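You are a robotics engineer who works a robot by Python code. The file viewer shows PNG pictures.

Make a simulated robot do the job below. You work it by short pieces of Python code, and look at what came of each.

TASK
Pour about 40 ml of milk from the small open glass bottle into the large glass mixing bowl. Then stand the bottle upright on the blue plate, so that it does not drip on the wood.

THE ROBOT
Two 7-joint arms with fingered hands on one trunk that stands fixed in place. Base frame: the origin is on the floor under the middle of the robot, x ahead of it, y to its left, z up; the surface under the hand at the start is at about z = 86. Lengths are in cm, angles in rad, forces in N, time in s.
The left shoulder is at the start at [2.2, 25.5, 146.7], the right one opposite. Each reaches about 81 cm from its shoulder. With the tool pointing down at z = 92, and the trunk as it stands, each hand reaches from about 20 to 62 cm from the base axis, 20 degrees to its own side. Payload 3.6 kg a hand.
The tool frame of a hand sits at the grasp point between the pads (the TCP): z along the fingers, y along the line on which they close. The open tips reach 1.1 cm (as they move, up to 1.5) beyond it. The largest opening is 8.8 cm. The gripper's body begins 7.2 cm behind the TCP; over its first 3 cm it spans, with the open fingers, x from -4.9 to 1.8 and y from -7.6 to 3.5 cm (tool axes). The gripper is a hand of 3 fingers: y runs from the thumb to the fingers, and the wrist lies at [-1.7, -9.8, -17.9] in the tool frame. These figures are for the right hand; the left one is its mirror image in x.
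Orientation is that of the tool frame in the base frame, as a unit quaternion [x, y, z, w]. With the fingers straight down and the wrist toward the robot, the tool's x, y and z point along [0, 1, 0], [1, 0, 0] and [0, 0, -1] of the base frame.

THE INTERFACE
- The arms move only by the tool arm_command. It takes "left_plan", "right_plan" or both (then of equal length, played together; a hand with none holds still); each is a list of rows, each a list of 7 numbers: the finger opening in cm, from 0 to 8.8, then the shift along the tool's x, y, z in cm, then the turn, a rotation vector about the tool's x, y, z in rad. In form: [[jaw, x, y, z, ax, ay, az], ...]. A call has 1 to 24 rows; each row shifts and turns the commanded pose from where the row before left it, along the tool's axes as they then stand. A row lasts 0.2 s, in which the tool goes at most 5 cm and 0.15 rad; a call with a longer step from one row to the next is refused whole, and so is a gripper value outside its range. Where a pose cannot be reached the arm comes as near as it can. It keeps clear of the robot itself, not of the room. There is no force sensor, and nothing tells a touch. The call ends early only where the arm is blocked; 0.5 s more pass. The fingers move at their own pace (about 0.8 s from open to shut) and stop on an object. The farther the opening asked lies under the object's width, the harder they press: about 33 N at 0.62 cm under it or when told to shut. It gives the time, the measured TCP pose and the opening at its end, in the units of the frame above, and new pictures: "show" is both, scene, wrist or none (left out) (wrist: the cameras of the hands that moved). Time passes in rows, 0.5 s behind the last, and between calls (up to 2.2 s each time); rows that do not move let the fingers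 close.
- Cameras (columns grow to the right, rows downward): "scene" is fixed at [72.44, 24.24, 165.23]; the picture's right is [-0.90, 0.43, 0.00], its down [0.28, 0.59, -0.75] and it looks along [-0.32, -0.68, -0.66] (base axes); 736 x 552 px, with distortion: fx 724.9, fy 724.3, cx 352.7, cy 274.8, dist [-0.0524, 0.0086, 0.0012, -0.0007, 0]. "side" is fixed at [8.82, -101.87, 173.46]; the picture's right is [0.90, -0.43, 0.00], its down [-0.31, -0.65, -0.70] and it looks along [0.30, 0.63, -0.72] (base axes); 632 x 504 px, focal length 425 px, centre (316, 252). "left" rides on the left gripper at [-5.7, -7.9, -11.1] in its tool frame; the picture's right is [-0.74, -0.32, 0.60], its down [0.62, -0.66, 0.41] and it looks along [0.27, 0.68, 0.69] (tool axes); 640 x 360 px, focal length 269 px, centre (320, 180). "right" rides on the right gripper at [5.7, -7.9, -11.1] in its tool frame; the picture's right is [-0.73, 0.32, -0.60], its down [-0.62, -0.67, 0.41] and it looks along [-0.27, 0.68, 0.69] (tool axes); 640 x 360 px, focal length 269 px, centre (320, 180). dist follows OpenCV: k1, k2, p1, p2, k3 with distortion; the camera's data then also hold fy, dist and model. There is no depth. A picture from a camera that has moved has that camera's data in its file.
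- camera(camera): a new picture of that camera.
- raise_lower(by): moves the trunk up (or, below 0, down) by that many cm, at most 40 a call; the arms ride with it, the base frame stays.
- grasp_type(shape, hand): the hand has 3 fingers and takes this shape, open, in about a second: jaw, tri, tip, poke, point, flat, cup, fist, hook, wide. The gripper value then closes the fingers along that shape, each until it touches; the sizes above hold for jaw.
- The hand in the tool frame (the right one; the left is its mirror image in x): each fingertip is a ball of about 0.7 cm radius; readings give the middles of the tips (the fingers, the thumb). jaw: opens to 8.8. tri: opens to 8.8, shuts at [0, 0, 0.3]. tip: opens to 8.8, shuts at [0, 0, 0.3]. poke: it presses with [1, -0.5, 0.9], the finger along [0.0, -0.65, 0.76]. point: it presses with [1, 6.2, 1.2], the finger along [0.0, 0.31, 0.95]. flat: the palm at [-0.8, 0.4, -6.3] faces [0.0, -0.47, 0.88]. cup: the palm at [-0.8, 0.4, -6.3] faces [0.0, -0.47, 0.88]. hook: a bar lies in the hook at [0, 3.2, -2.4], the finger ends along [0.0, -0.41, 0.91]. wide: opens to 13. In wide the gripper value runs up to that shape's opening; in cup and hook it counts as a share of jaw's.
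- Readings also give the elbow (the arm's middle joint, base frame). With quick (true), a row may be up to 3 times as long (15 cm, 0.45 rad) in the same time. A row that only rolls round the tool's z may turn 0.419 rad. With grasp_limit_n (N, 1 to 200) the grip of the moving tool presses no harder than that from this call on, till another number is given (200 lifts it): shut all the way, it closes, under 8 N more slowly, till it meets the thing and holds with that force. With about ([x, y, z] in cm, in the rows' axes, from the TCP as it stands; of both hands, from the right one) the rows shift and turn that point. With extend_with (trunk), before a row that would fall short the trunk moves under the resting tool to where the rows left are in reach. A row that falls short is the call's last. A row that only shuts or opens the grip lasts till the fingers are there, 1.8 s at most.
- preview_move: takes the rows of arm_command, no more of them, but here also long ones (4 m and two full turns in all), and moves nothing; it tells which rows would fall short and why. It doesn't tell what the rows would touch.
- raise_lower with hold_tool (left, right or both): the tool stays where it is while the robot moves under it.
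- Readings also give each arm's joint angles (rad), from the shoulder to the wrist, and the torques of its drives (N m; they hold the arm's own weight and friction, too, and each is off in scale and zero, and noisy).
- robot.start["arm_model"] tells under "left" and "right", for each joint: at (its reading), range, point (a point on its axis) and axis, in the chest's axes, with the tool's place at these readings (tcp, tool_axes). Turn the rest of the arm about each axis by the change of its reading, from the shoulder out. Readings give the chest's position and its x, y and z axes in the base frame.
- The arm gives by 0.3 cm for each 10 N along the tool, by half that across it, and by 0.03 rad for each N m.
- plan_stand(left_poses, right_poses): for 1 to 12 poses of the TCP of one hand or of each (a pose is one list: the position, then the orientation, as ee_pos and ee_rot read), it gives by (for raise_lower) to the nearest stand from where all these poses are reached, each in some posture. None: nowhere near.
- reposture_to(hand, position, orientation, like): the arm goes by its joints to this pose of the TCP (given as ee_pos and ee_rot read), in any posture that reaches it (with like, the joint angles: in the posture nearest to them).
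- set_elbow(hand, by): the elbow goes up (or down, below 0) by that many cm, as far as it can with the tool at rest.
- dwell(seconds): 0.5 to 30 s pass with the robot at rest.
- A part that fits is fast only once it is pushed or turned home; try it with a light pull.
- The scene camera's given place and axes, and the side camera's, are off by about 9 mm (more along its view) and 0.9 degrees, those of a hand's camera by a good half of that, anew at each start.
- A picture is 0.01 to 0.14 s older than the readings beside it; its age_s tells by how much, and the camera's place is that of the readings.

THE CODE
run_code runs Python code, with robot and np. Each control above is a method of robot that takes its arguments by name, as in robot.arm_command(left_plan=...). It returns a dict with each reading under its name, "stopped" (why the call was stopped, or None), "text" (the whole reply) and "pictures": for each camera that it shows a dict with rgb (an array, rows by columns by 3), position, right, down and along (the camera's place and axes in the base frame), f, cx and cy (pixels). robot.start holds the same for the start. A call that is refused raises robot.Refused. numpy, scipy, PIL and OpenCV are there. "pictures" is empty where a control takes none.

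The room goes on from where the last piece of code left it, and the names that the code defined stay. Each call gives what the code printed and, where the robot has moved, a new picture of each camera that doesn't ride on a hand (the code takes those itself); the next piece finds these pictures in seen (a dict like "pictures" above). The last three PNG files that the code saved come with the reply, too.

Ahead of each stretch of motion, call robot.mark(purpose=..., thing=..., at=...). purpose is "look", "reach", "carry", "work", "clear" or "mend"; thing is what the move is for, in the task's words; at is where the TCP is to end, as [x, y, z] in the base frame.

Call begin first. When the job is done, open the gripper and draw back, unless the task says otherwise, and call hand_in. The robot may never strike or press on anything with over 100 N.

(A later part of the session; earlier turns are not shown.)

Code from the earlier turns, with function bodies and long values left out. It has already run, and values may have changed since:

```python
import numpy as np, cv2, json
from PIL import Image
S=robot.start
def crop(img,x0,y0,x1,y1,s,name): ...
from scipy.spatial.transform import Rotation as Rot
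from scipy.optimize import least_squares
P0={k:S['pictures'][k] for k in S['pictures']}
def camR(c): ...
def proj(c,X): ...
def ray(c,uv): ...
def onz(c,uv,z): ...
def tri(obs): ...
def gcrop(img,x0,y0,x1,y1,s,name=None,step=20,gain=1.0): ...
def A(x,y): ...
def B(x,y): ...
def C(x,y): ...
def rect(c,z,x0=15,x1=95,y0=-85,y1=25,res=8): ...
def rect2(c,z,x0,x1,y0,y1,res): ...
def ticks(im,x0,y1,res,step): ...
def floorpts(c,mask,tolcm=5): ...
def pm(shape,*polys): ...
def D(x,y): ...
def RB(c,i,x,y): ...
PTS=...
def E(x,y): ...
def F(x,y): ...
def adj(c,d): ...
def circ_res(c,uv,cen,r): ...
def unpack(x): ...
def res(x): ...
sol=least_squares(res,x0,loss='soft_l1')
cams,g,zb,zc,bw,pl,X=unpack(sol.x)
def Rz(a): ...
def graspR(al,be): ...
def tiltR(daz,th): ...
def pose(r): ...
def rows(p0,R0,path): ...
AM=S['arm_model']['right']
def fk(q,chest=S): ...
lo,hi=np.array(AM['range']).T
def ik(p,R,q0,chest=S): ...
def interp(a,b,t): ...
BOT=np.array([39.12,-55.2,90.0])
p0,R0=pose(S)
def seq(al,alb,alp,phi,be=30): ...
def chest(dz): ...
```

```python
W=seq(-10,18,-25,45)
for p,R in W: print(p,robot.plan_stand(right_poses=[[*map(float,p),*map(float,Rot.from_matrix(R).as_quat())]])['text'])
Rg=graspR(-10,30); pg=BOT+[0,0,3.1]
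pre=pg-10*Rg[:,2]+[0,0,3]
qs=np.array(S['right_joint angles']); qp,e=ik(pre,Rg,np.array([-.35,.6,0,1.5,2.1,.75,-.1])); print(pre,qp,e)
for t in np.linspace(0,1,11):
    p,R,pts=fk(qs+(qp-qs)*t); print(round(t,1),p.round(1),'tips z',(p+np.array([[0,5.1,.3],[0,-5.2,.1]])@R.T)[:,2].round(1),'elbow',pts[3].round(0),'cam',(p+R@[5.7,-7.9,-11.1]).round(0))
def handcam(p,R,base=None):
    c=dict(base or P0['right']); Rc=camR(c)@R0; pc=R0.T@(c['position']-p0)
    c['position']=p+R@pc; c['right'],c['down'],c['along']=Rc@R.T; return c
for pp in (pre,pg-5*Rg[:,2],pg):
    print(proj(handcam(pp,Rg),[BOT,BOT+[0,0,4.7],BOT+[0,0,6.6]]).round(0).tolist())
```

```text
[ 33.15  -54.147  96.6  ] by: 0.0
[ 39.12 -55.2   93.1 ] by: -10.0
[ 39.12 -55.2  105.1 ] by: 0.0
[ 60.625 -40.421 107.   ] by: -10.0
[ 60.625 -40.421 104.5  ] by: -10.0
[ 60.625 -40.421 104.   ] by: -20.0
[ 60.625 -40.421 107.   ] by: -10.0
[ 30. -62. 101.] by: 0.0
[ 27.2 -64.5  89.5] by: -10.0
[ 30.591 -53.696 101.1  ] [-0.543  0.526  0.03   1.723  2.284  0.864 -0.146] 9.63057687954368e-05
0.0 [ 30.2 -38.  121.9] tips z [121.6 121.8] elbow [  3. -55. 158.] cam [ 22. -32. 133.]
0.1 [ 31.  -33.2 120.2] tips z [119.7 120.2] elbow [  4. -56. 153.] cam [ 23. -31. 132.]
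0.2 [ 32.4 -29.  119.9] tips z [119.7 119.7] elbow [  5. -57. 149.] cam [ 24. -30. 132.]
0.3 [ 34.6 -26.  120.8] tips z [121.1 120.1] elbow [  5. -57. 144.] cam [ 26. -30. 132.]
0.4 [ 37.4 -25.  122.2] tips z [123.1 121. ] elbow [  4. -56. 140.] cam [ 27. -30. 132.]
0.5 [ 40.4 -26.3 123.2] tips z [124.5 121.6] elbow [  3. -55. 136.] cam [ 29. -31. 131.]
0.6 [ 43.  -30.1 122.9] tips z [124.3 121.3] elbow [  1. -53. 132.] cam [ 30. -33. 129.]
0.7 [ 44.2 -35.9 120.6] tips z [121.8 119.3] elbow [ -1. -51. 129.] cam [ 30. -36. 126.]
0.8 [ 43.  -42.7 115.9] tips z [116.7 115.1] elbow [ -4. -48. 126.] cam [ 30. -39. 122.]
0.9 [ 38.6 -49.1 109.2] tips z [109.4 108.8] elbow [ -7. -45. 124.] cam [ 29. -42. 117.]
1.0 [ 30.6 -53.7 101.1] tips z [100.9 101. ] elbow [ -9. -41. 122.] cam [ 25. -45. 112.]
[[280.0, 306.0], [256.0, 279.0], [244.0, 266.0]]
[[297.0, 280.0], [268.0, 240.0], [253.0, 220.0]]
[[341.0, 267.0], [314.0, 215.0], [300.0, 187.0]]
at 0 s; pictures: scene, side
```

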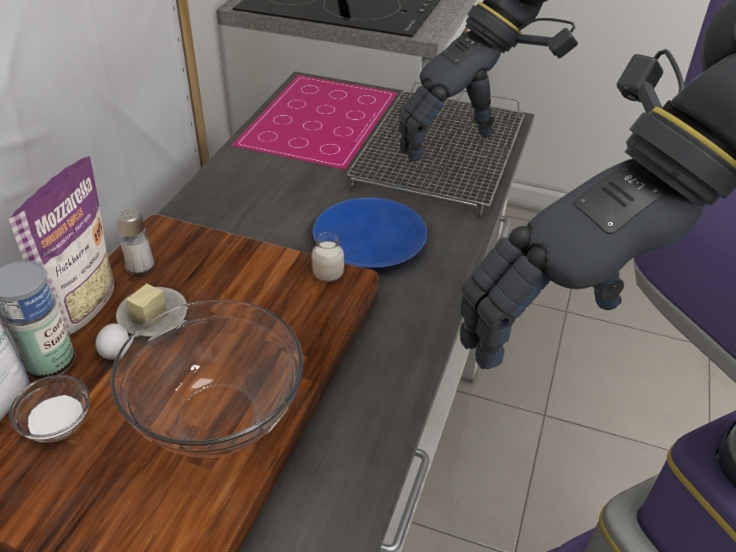

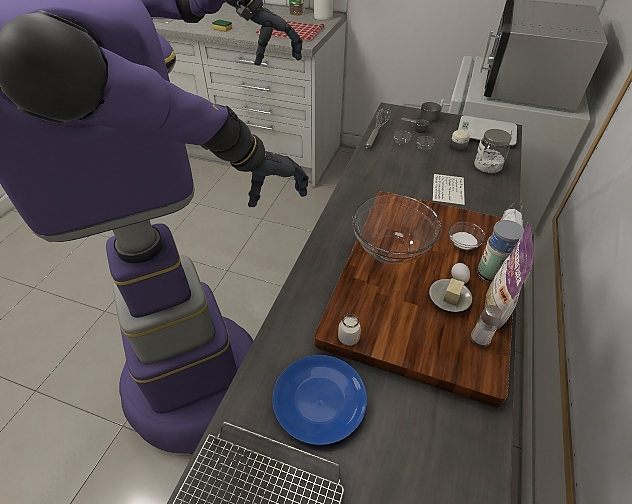

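```python
def bottle_rings(base,Rb=np.eye(3),prof=[(2.2,0),(2.53,.5),(2.53,4.6),(1.8,5.8),(1.82,6.6)]):
    a=np.linspace(0,2*np.pi,60)
    return [base+np.c_[r*np.cos(a),r*np.sin(a),h+0*a]@Rb.T for r,h in prof]
def draw(img,c,rings,col=(255,0,0),s=1,off=(0,0)):
    for r in rings:
        uv=(proj(c,r)-off+.5)*s-.5; cv2.polylines(img,[np.round(uv*16).astype(np.int32)],False,col,1,cv2.LINE_AA,4)
    return img
fw=np.array([np.cos(np.radians(-10)),np.sin(np.radians(-10)),0])
out=[]
for b,u,l in [(11,7,0),(13,7,0),(8,2.5,0),(6,1.5,0),(4.5,1,0),(0,0,0)]:
    pp=pg-b*fw+[0,0,u]; im=draw(P0['right']['rgb'].copy(),handcam(pp,Rg),bottle_rings(BOT)); out.append(im[100:360,120:440])
Image.fromarray(cv2.resize(np.vstack([np.hstack(out[:3]),np.hstack(out[3:])]),None,fx=1.4,fy=1.4)).save('a.png')
```

```text
at 0 s; pictures: a.png
```

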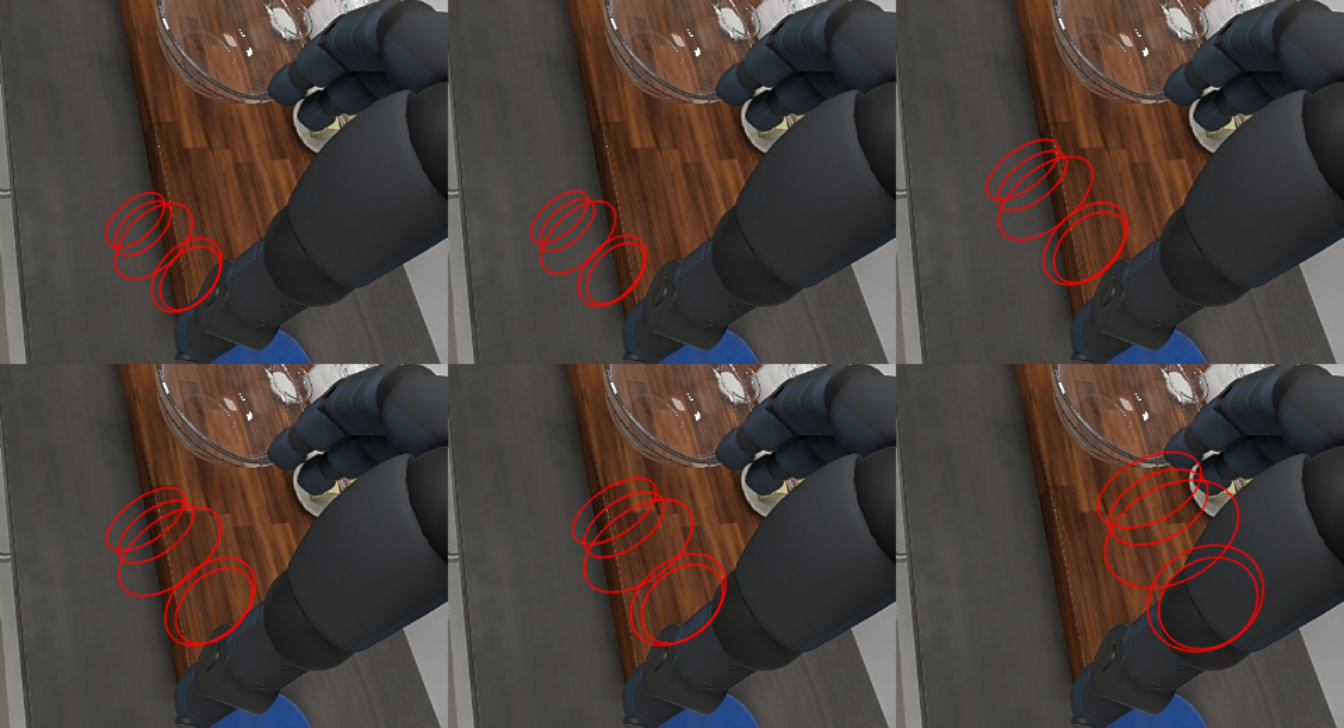

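```python
pre=pg-12*fw+[0,0,7]
qp,e=ik(pre,Rg,np.array([-.5,.55,0,1.7,2.2,.85,-.1])); print(pre,qp,e)
robot.mark(purpose="reach",thing="small open glass bottle",at=[float(v) for v in pg])
r=robot.reposture_to(hand="right",position=[float(v) for v in pre],orientation=[float(v) for v in Rot.from_matrix(Rg).as_quat()],like=[float(v) for v in qp])
print(r['text']); r1=r
h1=robot.camera(camera='right')['pictures']['right']
Image.fromarray(cv2.resize(h1['rgb'],None,fx=2,fy=2,interpolation=cv2.INTER_CUBIC)).save('a.png')
gcrop(h1['rgb'],170,215,300,340,8,'b.png',step=10)
```

```text
[ 27.302 -53.116 100.1  ] [-0.628  0.514  0.025  1.735  2.201  0.86  -0.045] 1.980504009157002e-05
time: 4.4
left_ee_pos: [46.29, -0.35, 132.52]
left_ee_rot: [0.707, 0.708, -0.001, -0.002]
left_width: 8.78
left_shape: jaw
left_fingertips: [[-1.06, 5.11, 0.29], [0.96, 5.05, 0.34], [0.0, -5.15, 0.09]]
left_joint angles: [1.304, 0.162, -1.148, 1.796, 0.691, -1.88, 1.283]
left_joint torques: [9.37, -1.64, 4.35, 0.13, -0.19, 0.21, 0.01]
left_elbow: [32.71, 27.97, 139.51]
right_ee_pos: [27.35, -53.12, 100.05]
right_ee_rot: [0.863, -0.075, 0.498, 0.043]
right_width: 8.79
right_shape: jaw
right_fingertips: [[1.0, 5.06, 0.3], [-0.98, 5.03, 0.34], [0.0, -5.14, 0.1]]
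right_joint angles: [-0.637, 0.52, 0.023, 1.745, 2.201, 0.866, -0.038]
right_joint torques: [-1.68, 5.17, 2.59, 3.82, -0.7, 0.07, -0.05]
right_elbow: [-11.73, -41.18, 123.27]
trunk travel left (down, up): [-60.8, 14.9]
chest position: [0.43, -0.04, 146.64]
chest axes: [[1.0, 0.0, -0.0067], [0.0, 1.0, 0.001], [0.0067, -0.001, 1.0]]
at 4 s; pictures: scene, side, a.png, b.png
```

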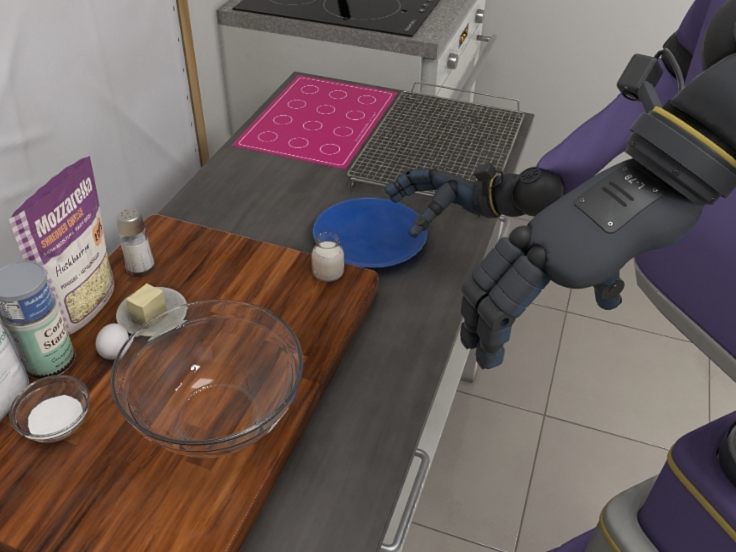

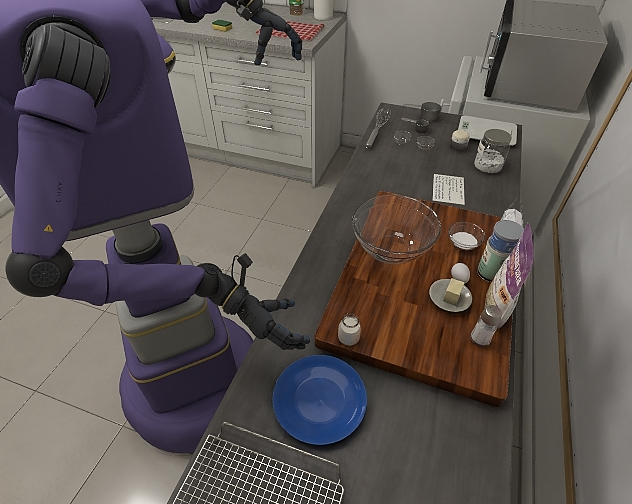

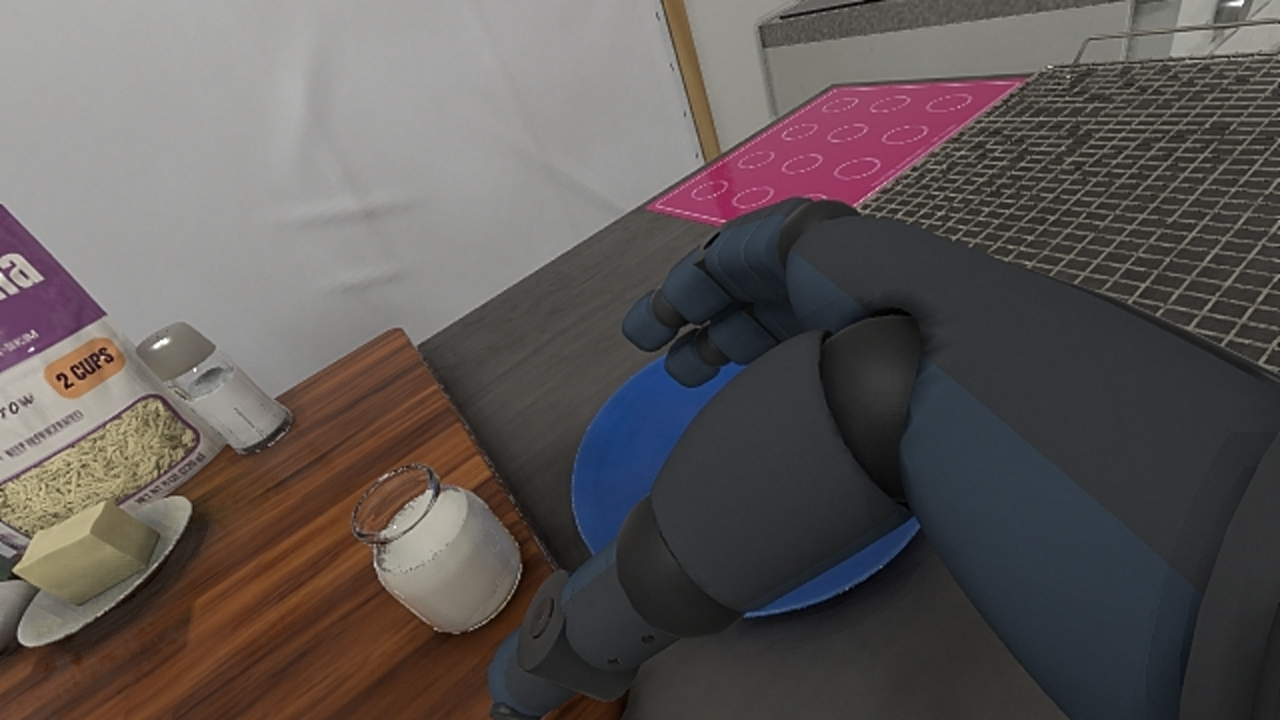

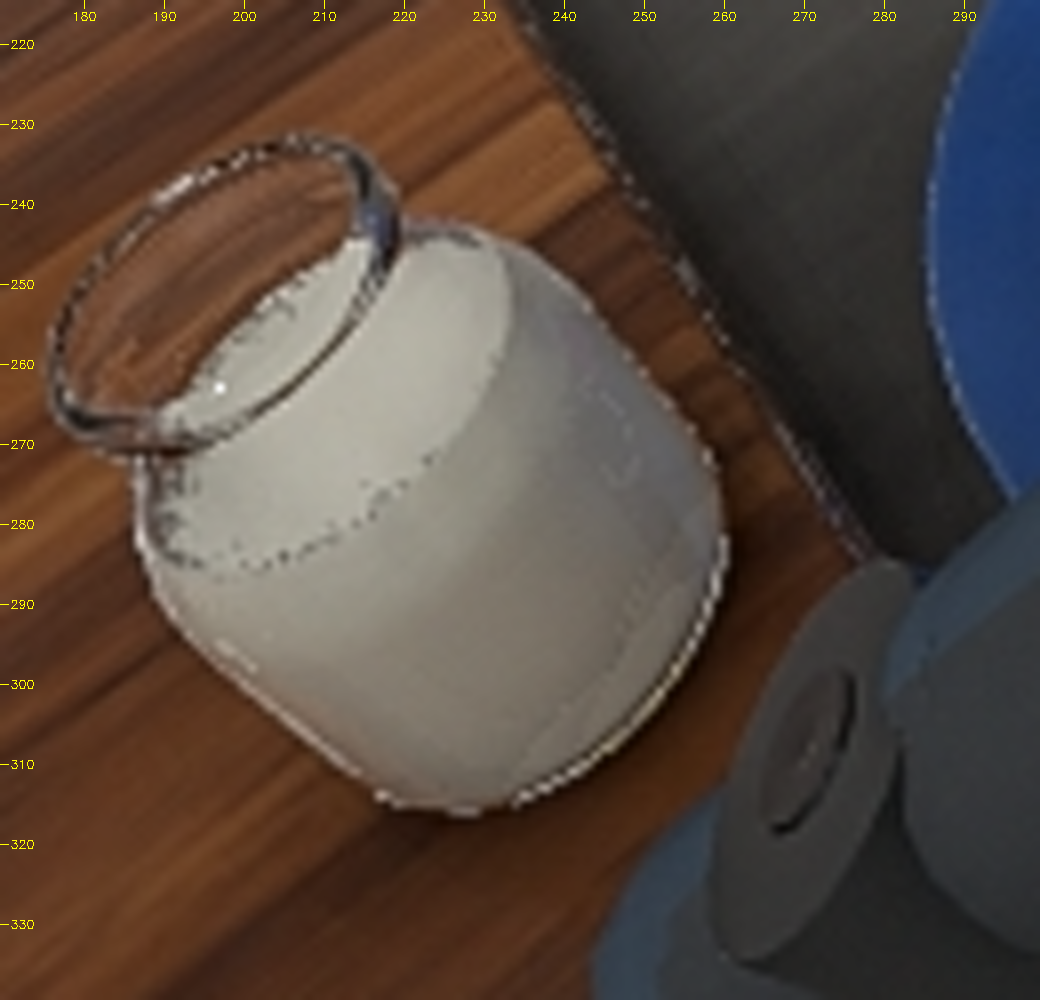

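```python
dH=sol.x[12:18]; s1=dict(seen)
c=adj(h1,dH)
im=gcrop(h1['rgb'],170,215,300,340,8,step=10)
draw(im,c,bottle_rings(BOT),s=8,off=(170,215)); Image.fromarray(im).save('a.png')
def G(x,y): return (170+(x+.5)/8-.5,215+(y+.5)/8-.5)
m1=[G(*p) for p in [(58,385),(70,310),(130,225),(210,172),(300,145),(355,165),(385,230),(360,305),(290,380),(200,440),(130,443),(80,422)]]
s=least_squares(lambda x: np.r_[circ_res(c,m1,x[:3],x[3]),(proj(cams['scene'],x[:3])[0]-PTS['mouth'][1]['scene'])*2,(proj(cams['side'],x[:3])[0]-PTS['mouth'][1]['side'])*2],[39.1,-55.2,96.6,1.75]); print(s.x,s.fun)
print(proj(c,[41.443,-61.843,90.0]),G(612,182))
```

```text
[ 39.133 -55.17   96.578   1.837] [ 0.184 -1.146 -1.74  -0.889  0.079  1.891  0.049 -1.151 -0.999 -1.32   0.547  1.368 -0.149  0.313 -0.255 -0.317]
[[243.635 236.77 ]] (246.0625, 237.3125)
at 4 s; pictures: a.png
```

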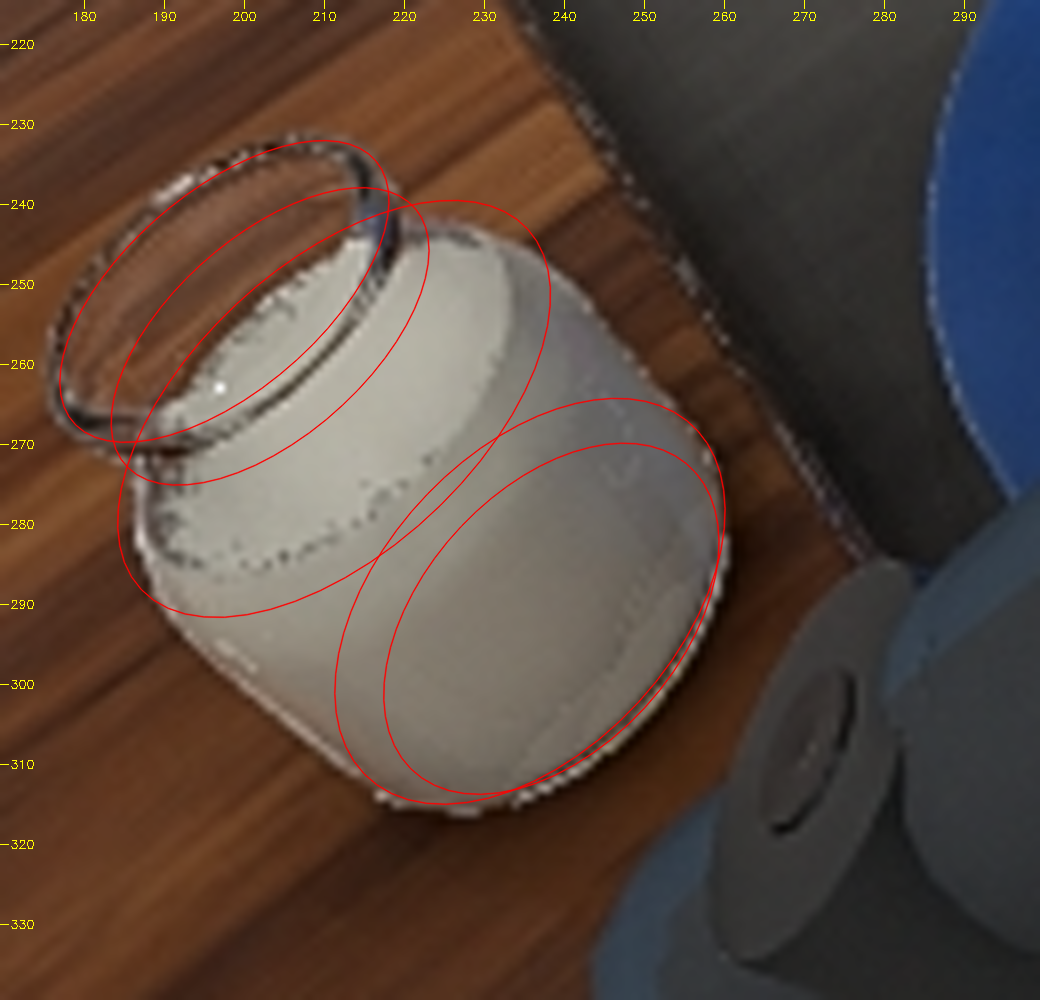

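```python
BOT=np.array([39.13,-55.18,90.0]); pg=BOT+[0,0,2.9]
def ease(n): t=np.arange(1,n+1)/n; return t*t*(3-2*t)
def go(path,show='wrist',**kw):
    global r,cur
    rw=rows(*cur,path); r=robot.arm_command(right_plan=rw,show=show,**kw); cur=(path[-1][0],path[-1][1])
    p,R=pose(r); print('t',r['time'],'stopped',r['stopped'],'pos',p,'err',p-cur[0],'rot err deg',np.degrees(Rot.from_matrix(R@cur[1].T).as_rotvec()),'w',r['right_width'],'q',r['right_joint angles'])
    return r
cur=pose(r1)
tgt=(pg-5.5*fw+[0,0,1.3],Rg)
path=[(*interp(cur,tgt,t),8.8) for t in ease(5)]
print(robot.preview_move(right_plan=rows(*cur,path))['text'])
r2=go(path,show='none')
h2=robot.camera(camera='right')['pictures']['right']
Image.fromarray(cv2.resize(h2['rgb'],None,fx=2,fy=2,interpolation=cv2.INTER_CUBIC)).save('a.png')
gcrop(h2['rgb'],190,175,330,315,8,'b.png',step=10,gain=1.25)
```

```text
every row is in reach
right fingertips at the last pose, as now bent (base frame): [[33.5, -59.4, 95.0], [32.5, -59.2, 93.2], [34.6, -49.2, 94.2]]
t 5.9 stopped None pos [ 33.6  -54.32  94.22] err [-0.114 -0.095  0.02 ] rot err deg [ 0.06  -0.137  0.235] w 8.79 q [-0.323, 0.468, -0.07, 1.349, 2.086, 0.754, 0.058]
at 6 s; pictures: scene, side, a.png, b.png
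```

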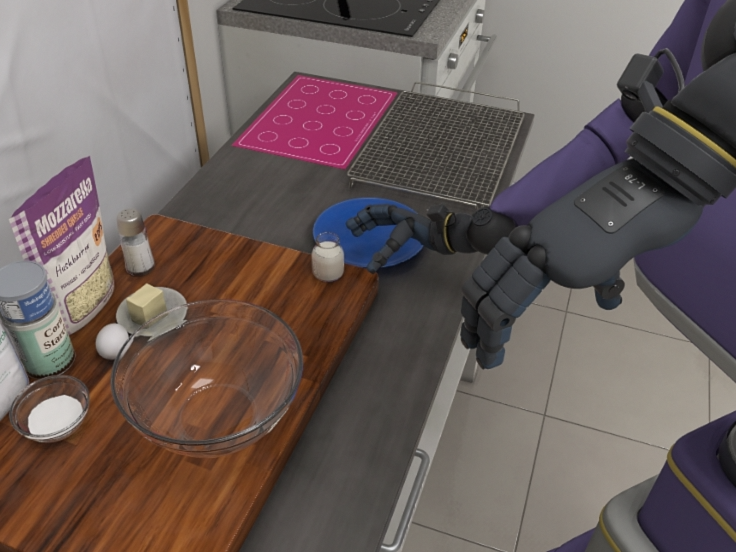

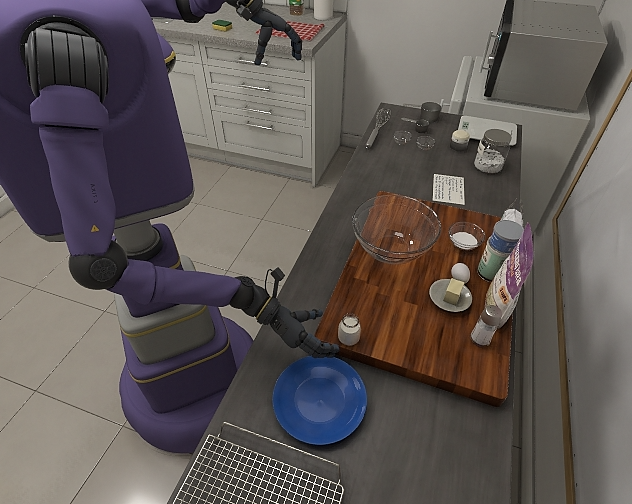

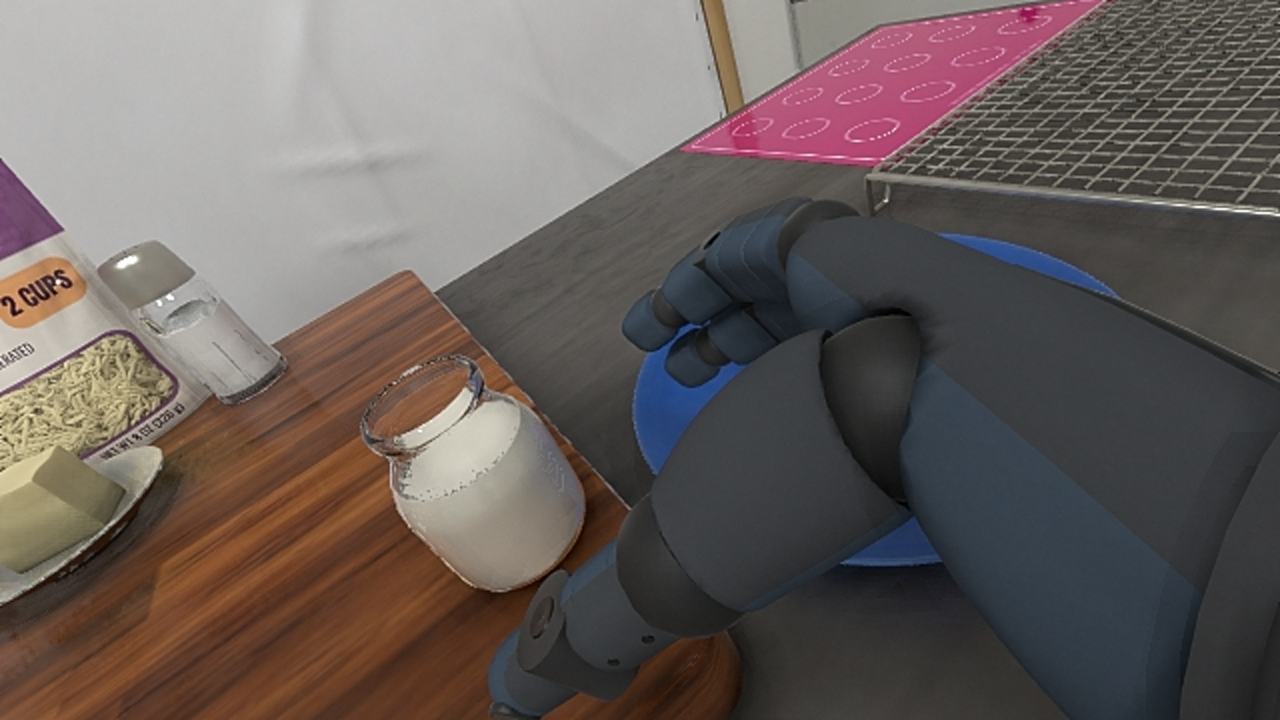

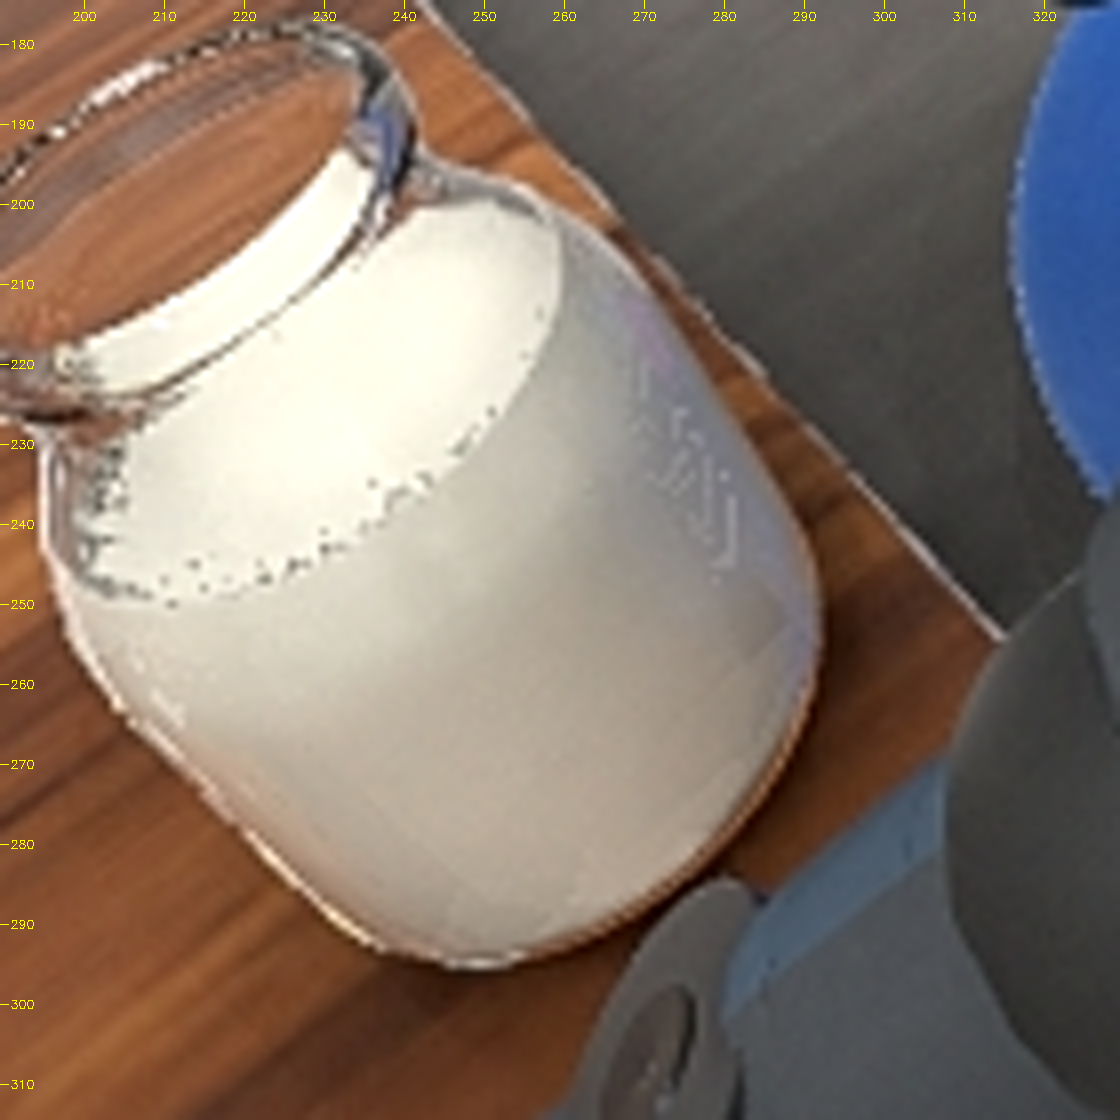

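```python
def avgcam(name,n=4):
    ps=[robot.camera(camera=name)['pictures'][name] for _ in range(n)]
    o=dict(ps[0]); o['rgb']=np.mean([p['rgb'].astype(float) for p in ps],0).round().astype(np.uint8); o['sd']=np.std([p['rgb'].astype(float) for p in ps],0).mean(); return o
h2a=avgcam('right'); print(h2a['sd'])
def virt(c,target,up=(0,0,1),half=4.6,N=920,gain=1.1):
    al=np.array(target)-c['position']; D=np.linalg.norm(al); al/=D; rt=np.cross(al,up); rt/=np.linalg.norm(rt); dn=np.cross(al,rt)
    v={'position':c['position'],'right':rt,'down':dn,'along':al,'f':N/2/half*D,'cx':N/2,'cy':N/2}
    U,V=np.meshgrid(np.arange(N),np.arange(N)); P=c['position']+al+((U.ravel()-N/2)[:,None]*rt+(V.ravel()-N/2)[:,None]*dn)/v['f']
    uv=proj(c,P).astype(np.float32)
    v['rgb']=np.clip(cv2.remap(c['rgb'],uv[:,0].reshape(N,N),uv[:,1].reshape(N,N),cv2.INTER_CUBIC)*gain,0,255).astype(np.uint8); return v
v2=virt(adj(h2a,dH),BOT+[0,0,3.3]); v1=virt(adj(h1,dH),BOT+[0,0,3.3])
Image.fromarray(v2['rgb']).save('a.png'); Image.fromarray(v1['rgb']).save('b.png')
vs=virt(cams['scene'],BOT+[0,0,3.3],N=700); vd=virt(cams['side'],BOT+[0,0,3.3],N=700)
Image.fromarray(np.hstack([vs['rgb'],vd['rgb']])).save('c.png')
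print(np.degrees(np.arcsin(-v2['along'][2])),np.degrees(np.arcsin(-v1['along'][2])),v2['f'],v1['f'])
```

```text
2.2464759098015747
36.83315749496613 39.50837569463566 1866.8381707672827 2683.6016550568565
at 6 s; pictures: a.png, b.png, c.png
```

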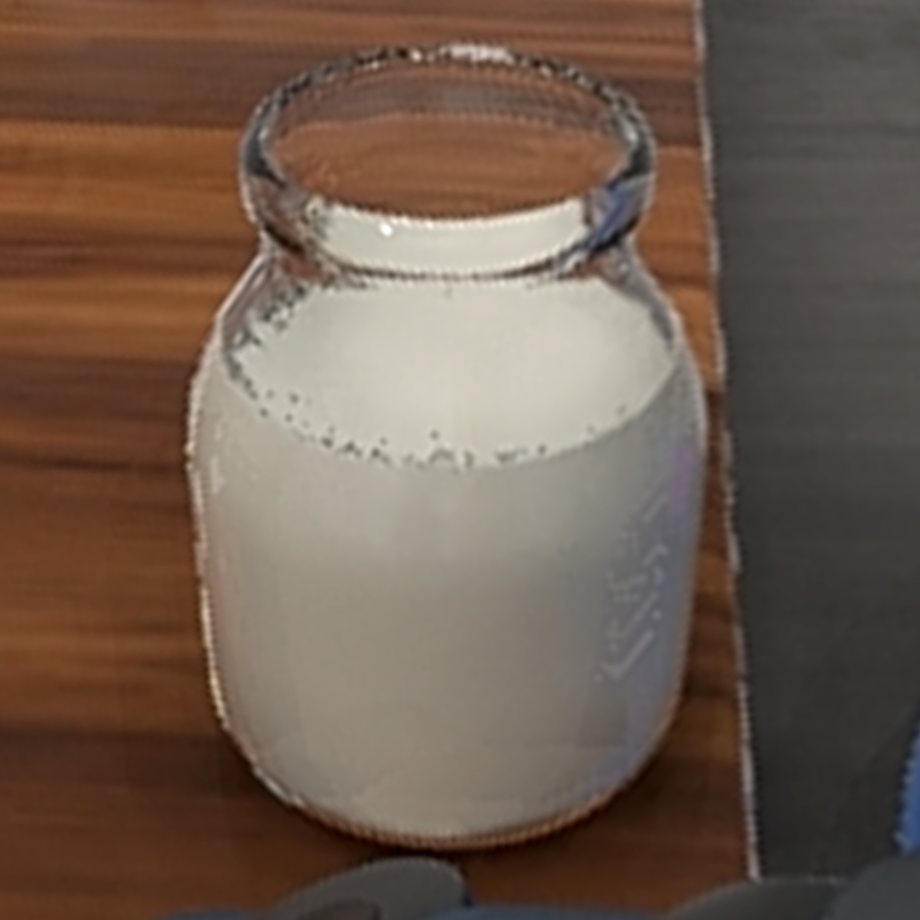

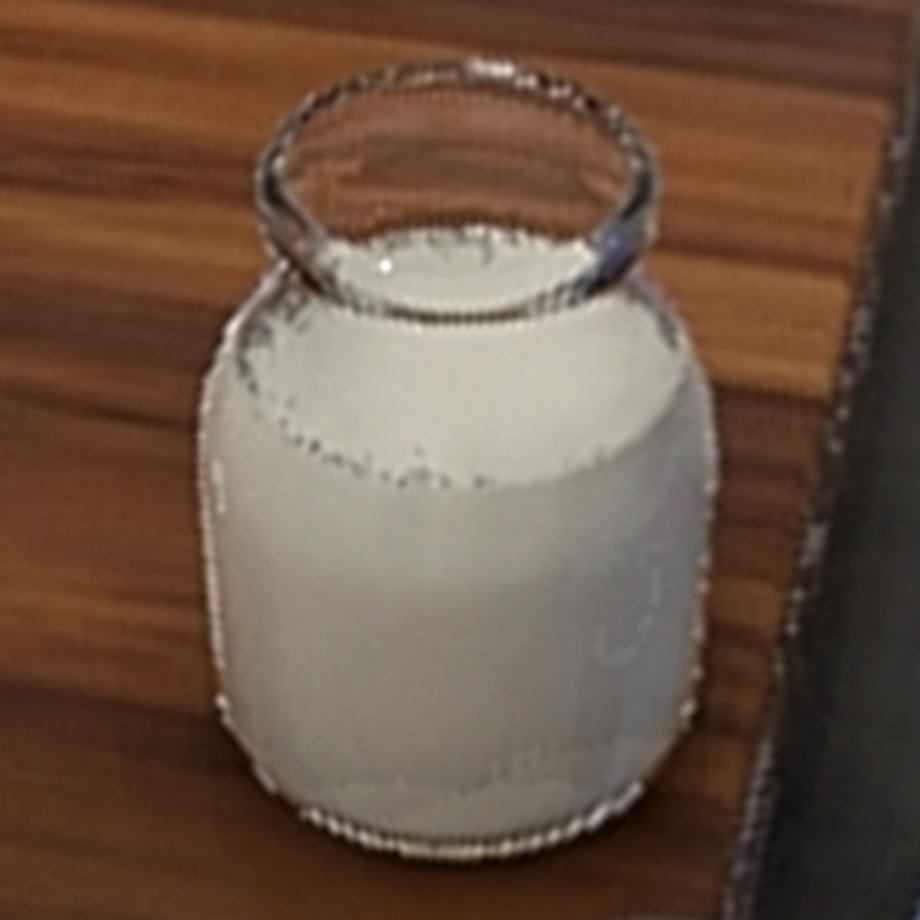

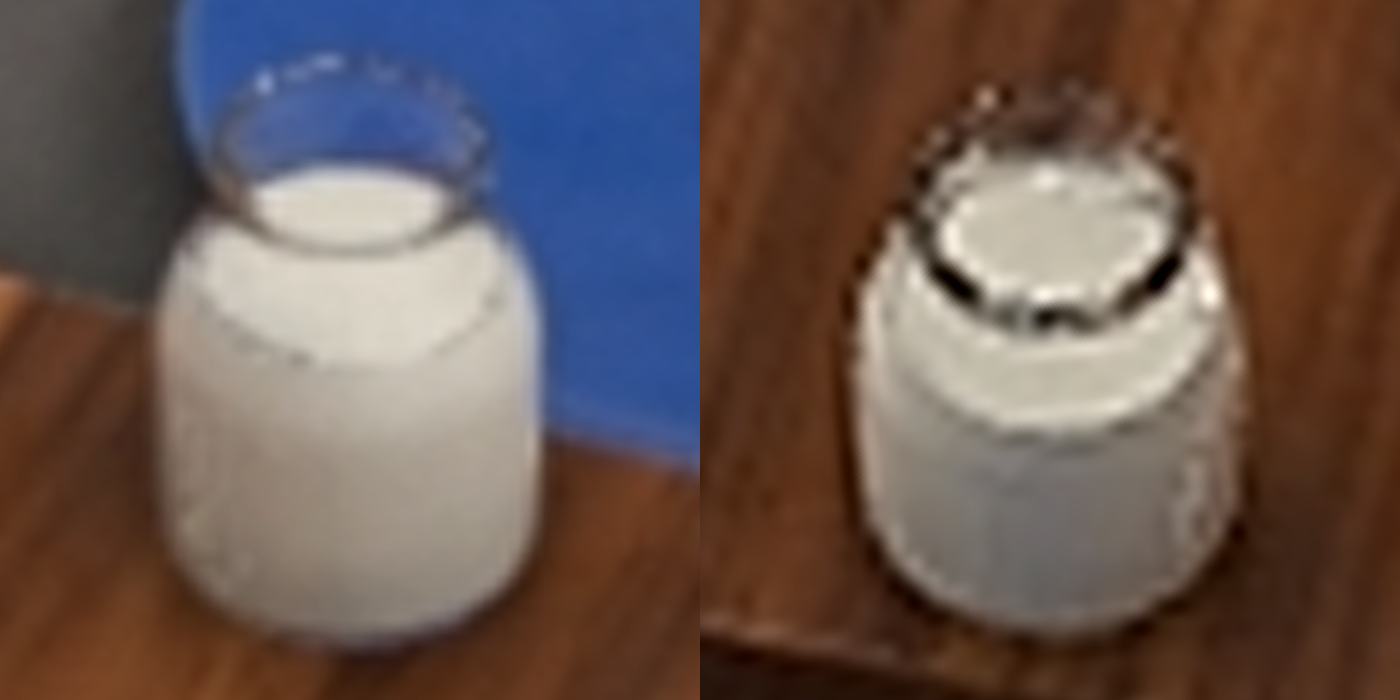

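```python
sil2=[(242,170),(249,210),(262,245),(240,280),(215,325),(197,375),(188,430),(190,480),(198,570),(206,660),(217,725),(250,775),(300,812),(370,840),(450,850),(540,838),(610,802),(660,750),(682,700),(692,600),(702,500),(708,440),(700,380),(680,320),(655,280),(636,245),(648,205),(656,165),(630,100),(550,55),(450,42),(350,56),(275,95)]
sil1=[(254,185),(262,235),(280,265),(245,300),(218,345),(202,395),(198,450),(204,560),(212,660),(220,720),(255,778),(310,822),(380,848),(460,858),(550,843),(630,800),(678,750),(695,705),(706,590),(717,480),(714,410),(695,340),(665,295),(642,265),(657,225),(661,185),(635,120),(560,72),(460,58),(360,75),(285,122)]
ml2=[(228,365),(260,412),(330,452),(400,466),(470,470),(540,460),(610,433),(660,395),(678,355)]
ml1=[(240,370),(290,437),(370,480),(460,490),(540,483),(610,458),(665,410),(686,355),(460,226)]
from scipy.interpolate import PchipInterpolator
def outer(x):
    R,r0,hs,r1,r2,rn,rb,H=x
    hh=[0,.15,.5,hs,4.4,5.0,5.7,H-.62,H-.42,H-.15,H]; rr=[r0,(r0+R)/2+.05,R,R,r1,r2,rn,rn,rb,rb,rb-.1]
    h=np.linspace(0,H,90); return h,np.interp(h,hh,rr)
def sildist(v,pts,base,h,rr):
    d=ray(v,pts); o=v['position']-base; t=(h[None]-o[2])/d[:,2:3]
    q=o[:2]+t[...,None]*d[:,None,:2]; return (np.linalg.norm(q,axis=2)-rr).min(1)
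def f(x):
    base=np.r_[x[:3]]; h,rr=outer(x[3:11]); b1=base+x[13:16]
    out=[sildist(v2,sil2,base,h,rr)/.03,sildist(v1,sil1,b1,h,rr)/.04]
    for v,m,b in((v2,ml2,base),(v1,ml1,b1)):
        out.append((np.linalg.norm(onz(v,m,b[2]+x[11])[:,:2]-b[:2],axis=1)-x[12])/.06)
    out+= [x[13:16]/.08,(base-BOT)/.12,[(x[3]-2.53)/.05],[(x[4]-2.2)/.15]]
    return np.concatenate(out)
sb=least_squares(f,np.r_[BOT,2.53,2.2,3.7,2.35,2.0,1.6,1.85,6.7,4.7,2.0,0,0,0]); xb=sb.x; print(xb,np.sqrt(np.mean(sb.fun**2)))
h,rr=outer(xb[3:11]); print('outer r at level',np.interp(xb[11],h,rr))
im=v2['rgb'].copy(); draw(im,v2,bottle_rings(xb[:3],prof=[(rr[i],h[i]) for i in (0,7,45,58,67,76,84,89)])); draw(im,v2,bottle_rings(xb[:3],prof=[(xb[12],xb[11])]),(0,255,0)); Image.fromarray(im).save('a.png')
im=vs['rgb'].copy(); draw(im,vs,bottle_rings(xb[:3],prof=[(rr[i],h[i]) for i in (0,7,45,89)])); draw(im,vs,bottle_rings(xb[:3],prof=[(xb[12],xb[11])]),(0,255,0))
im2=vd['rgb'].copy(); draw(im2,vd,bottle_rings(xb[:3],prof=[(rr[i],h[i]) for i in (0,7,45,89)])); draw(im2,vd,bottle_rings(xb[:3],prof=[(xb[12],xb[11])]),(0,255,0)); Image.fromarray(np.hstack([im,im2])).save('b.png')
```

```text
[ 39.253 -55.133  90.07    2.581   2.238   3.65    2.401   2.051   1.651   1.864   6.867   4.681   2.139  -0.124  -0.022  -0.057] 0.7363640732154682
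outer r at level 2.237566317314788
at 6 s; pictures: a.png, b.png
```

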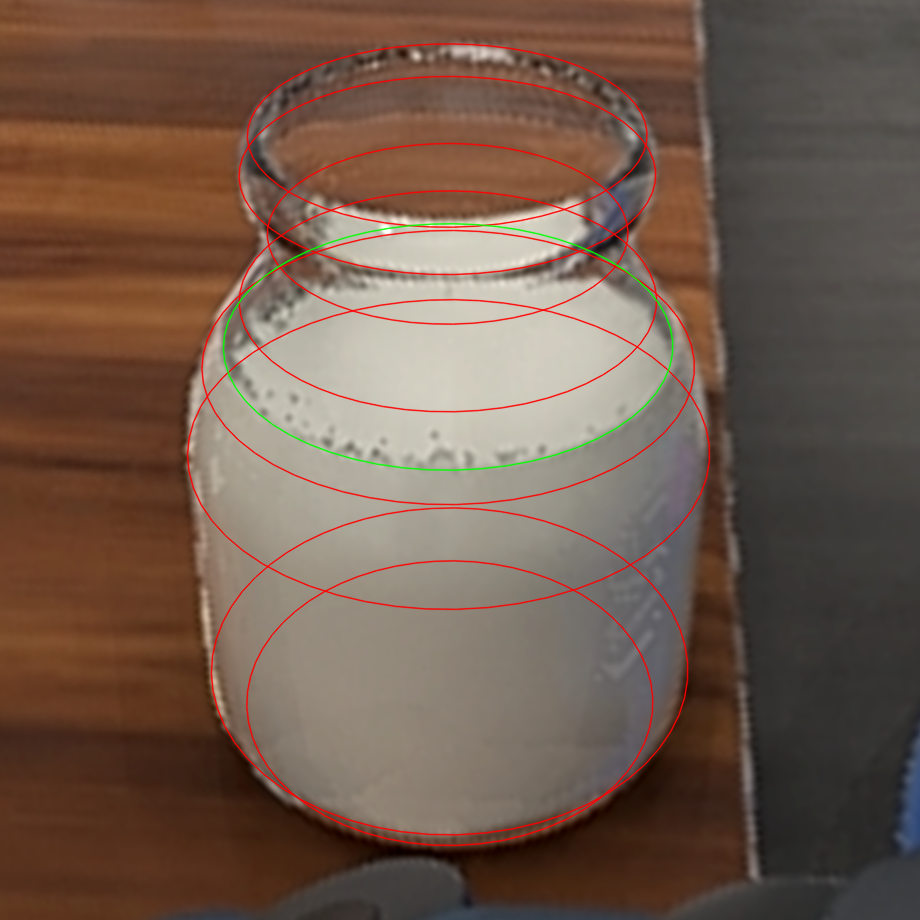

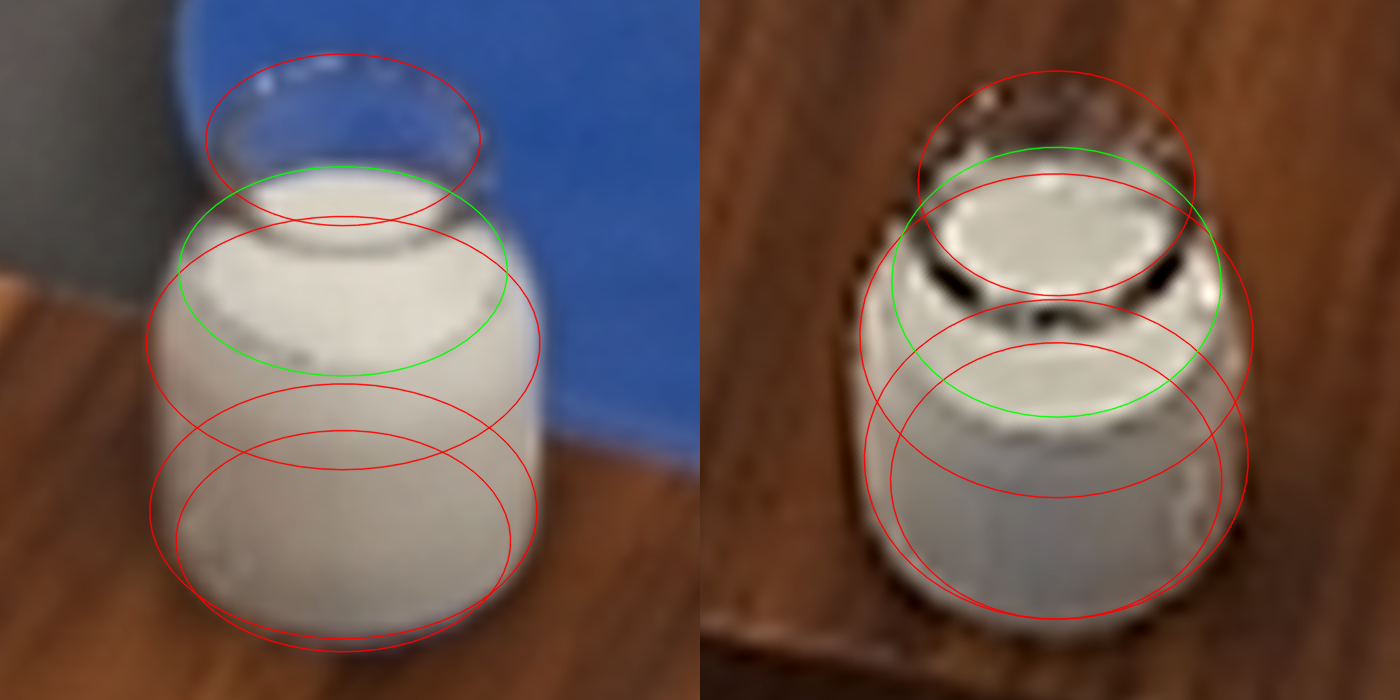

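```python
BOT=np.array([39.2,-55.15,90.02]); pg=BOT+[0,0,2.9]
cur=pose(r2)
tgt=(pg,Rg); e=ease(5)
path=[(*interp(cur,tgt,t),8.8-1.4*t) for t in e]+[(pg,Rg,7.0)]
print(robot.preview_move(right_plan=rows(*cur,path))['text'])
path+=[(pg,Rg,0.0)]
r3=go(path,show='none',grasp_limit_n=18); print(r3['right_fingertips'],r3['right_joint torques'])
h3=avgcam('right',3)
Image.fromarray(cv2.resize(h3['rgb'],None,fx=2,fy=2,interpolation=cv2.INTER_CUBIC)).save('a.png')
v3=virt(adj(h3,dH),BOT+[0,0,3.3]); im=v3['rgb'].copy(); draw(im,v3,bottle_rings(xb[:3],prof=[(rr[i],h[i]) for i in (7,45,89)])); draw(im,v3,bottle_rings(xb[:3],prof=[(xb[12],xb[11])]),(0,255,0)); Image.fromarray(im).save('b.png')
s3={k:avgcam(k,3) for k in ('scene','side')}
def fix(k,p): o=dict(cams[k]); o['rgb']=p['rgb']; return o
Image.fromarray(np.hstack([virt(fix(k,s3[k]),BOT+[0,0,3.3],half=8,N=700,gain=1.4)['rgb'] for k in s3])).save('c.png')
```

```text
every row is in reach
right fingertips at the last pose, as now bent (base frame): [[39.1, -60.3, 93.7], [38.1, -60.1, 91.9], [40.3, -50.1, 92.9]]
t 9.6 stopped None pos [ 39.35 -55.1   92.89] err [ 0.15  0.05 -0.03] rot err deg [-0.043  0.129 -0.235] w 4.37 q [-0.101, 0.435, -0.106, 1.112, 2.051, 0.7, 0.065]
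[[1.01, 3.07, 0.27], [-1.04, 2.97, 0.37], [0.11, -2.89, 0.28]] [5.13, 5.42, 1.82, 3.59, -0.65, 0.03, 0.01]
at 10 s; pictures: scene, side, a.png, b.png, c.png
```

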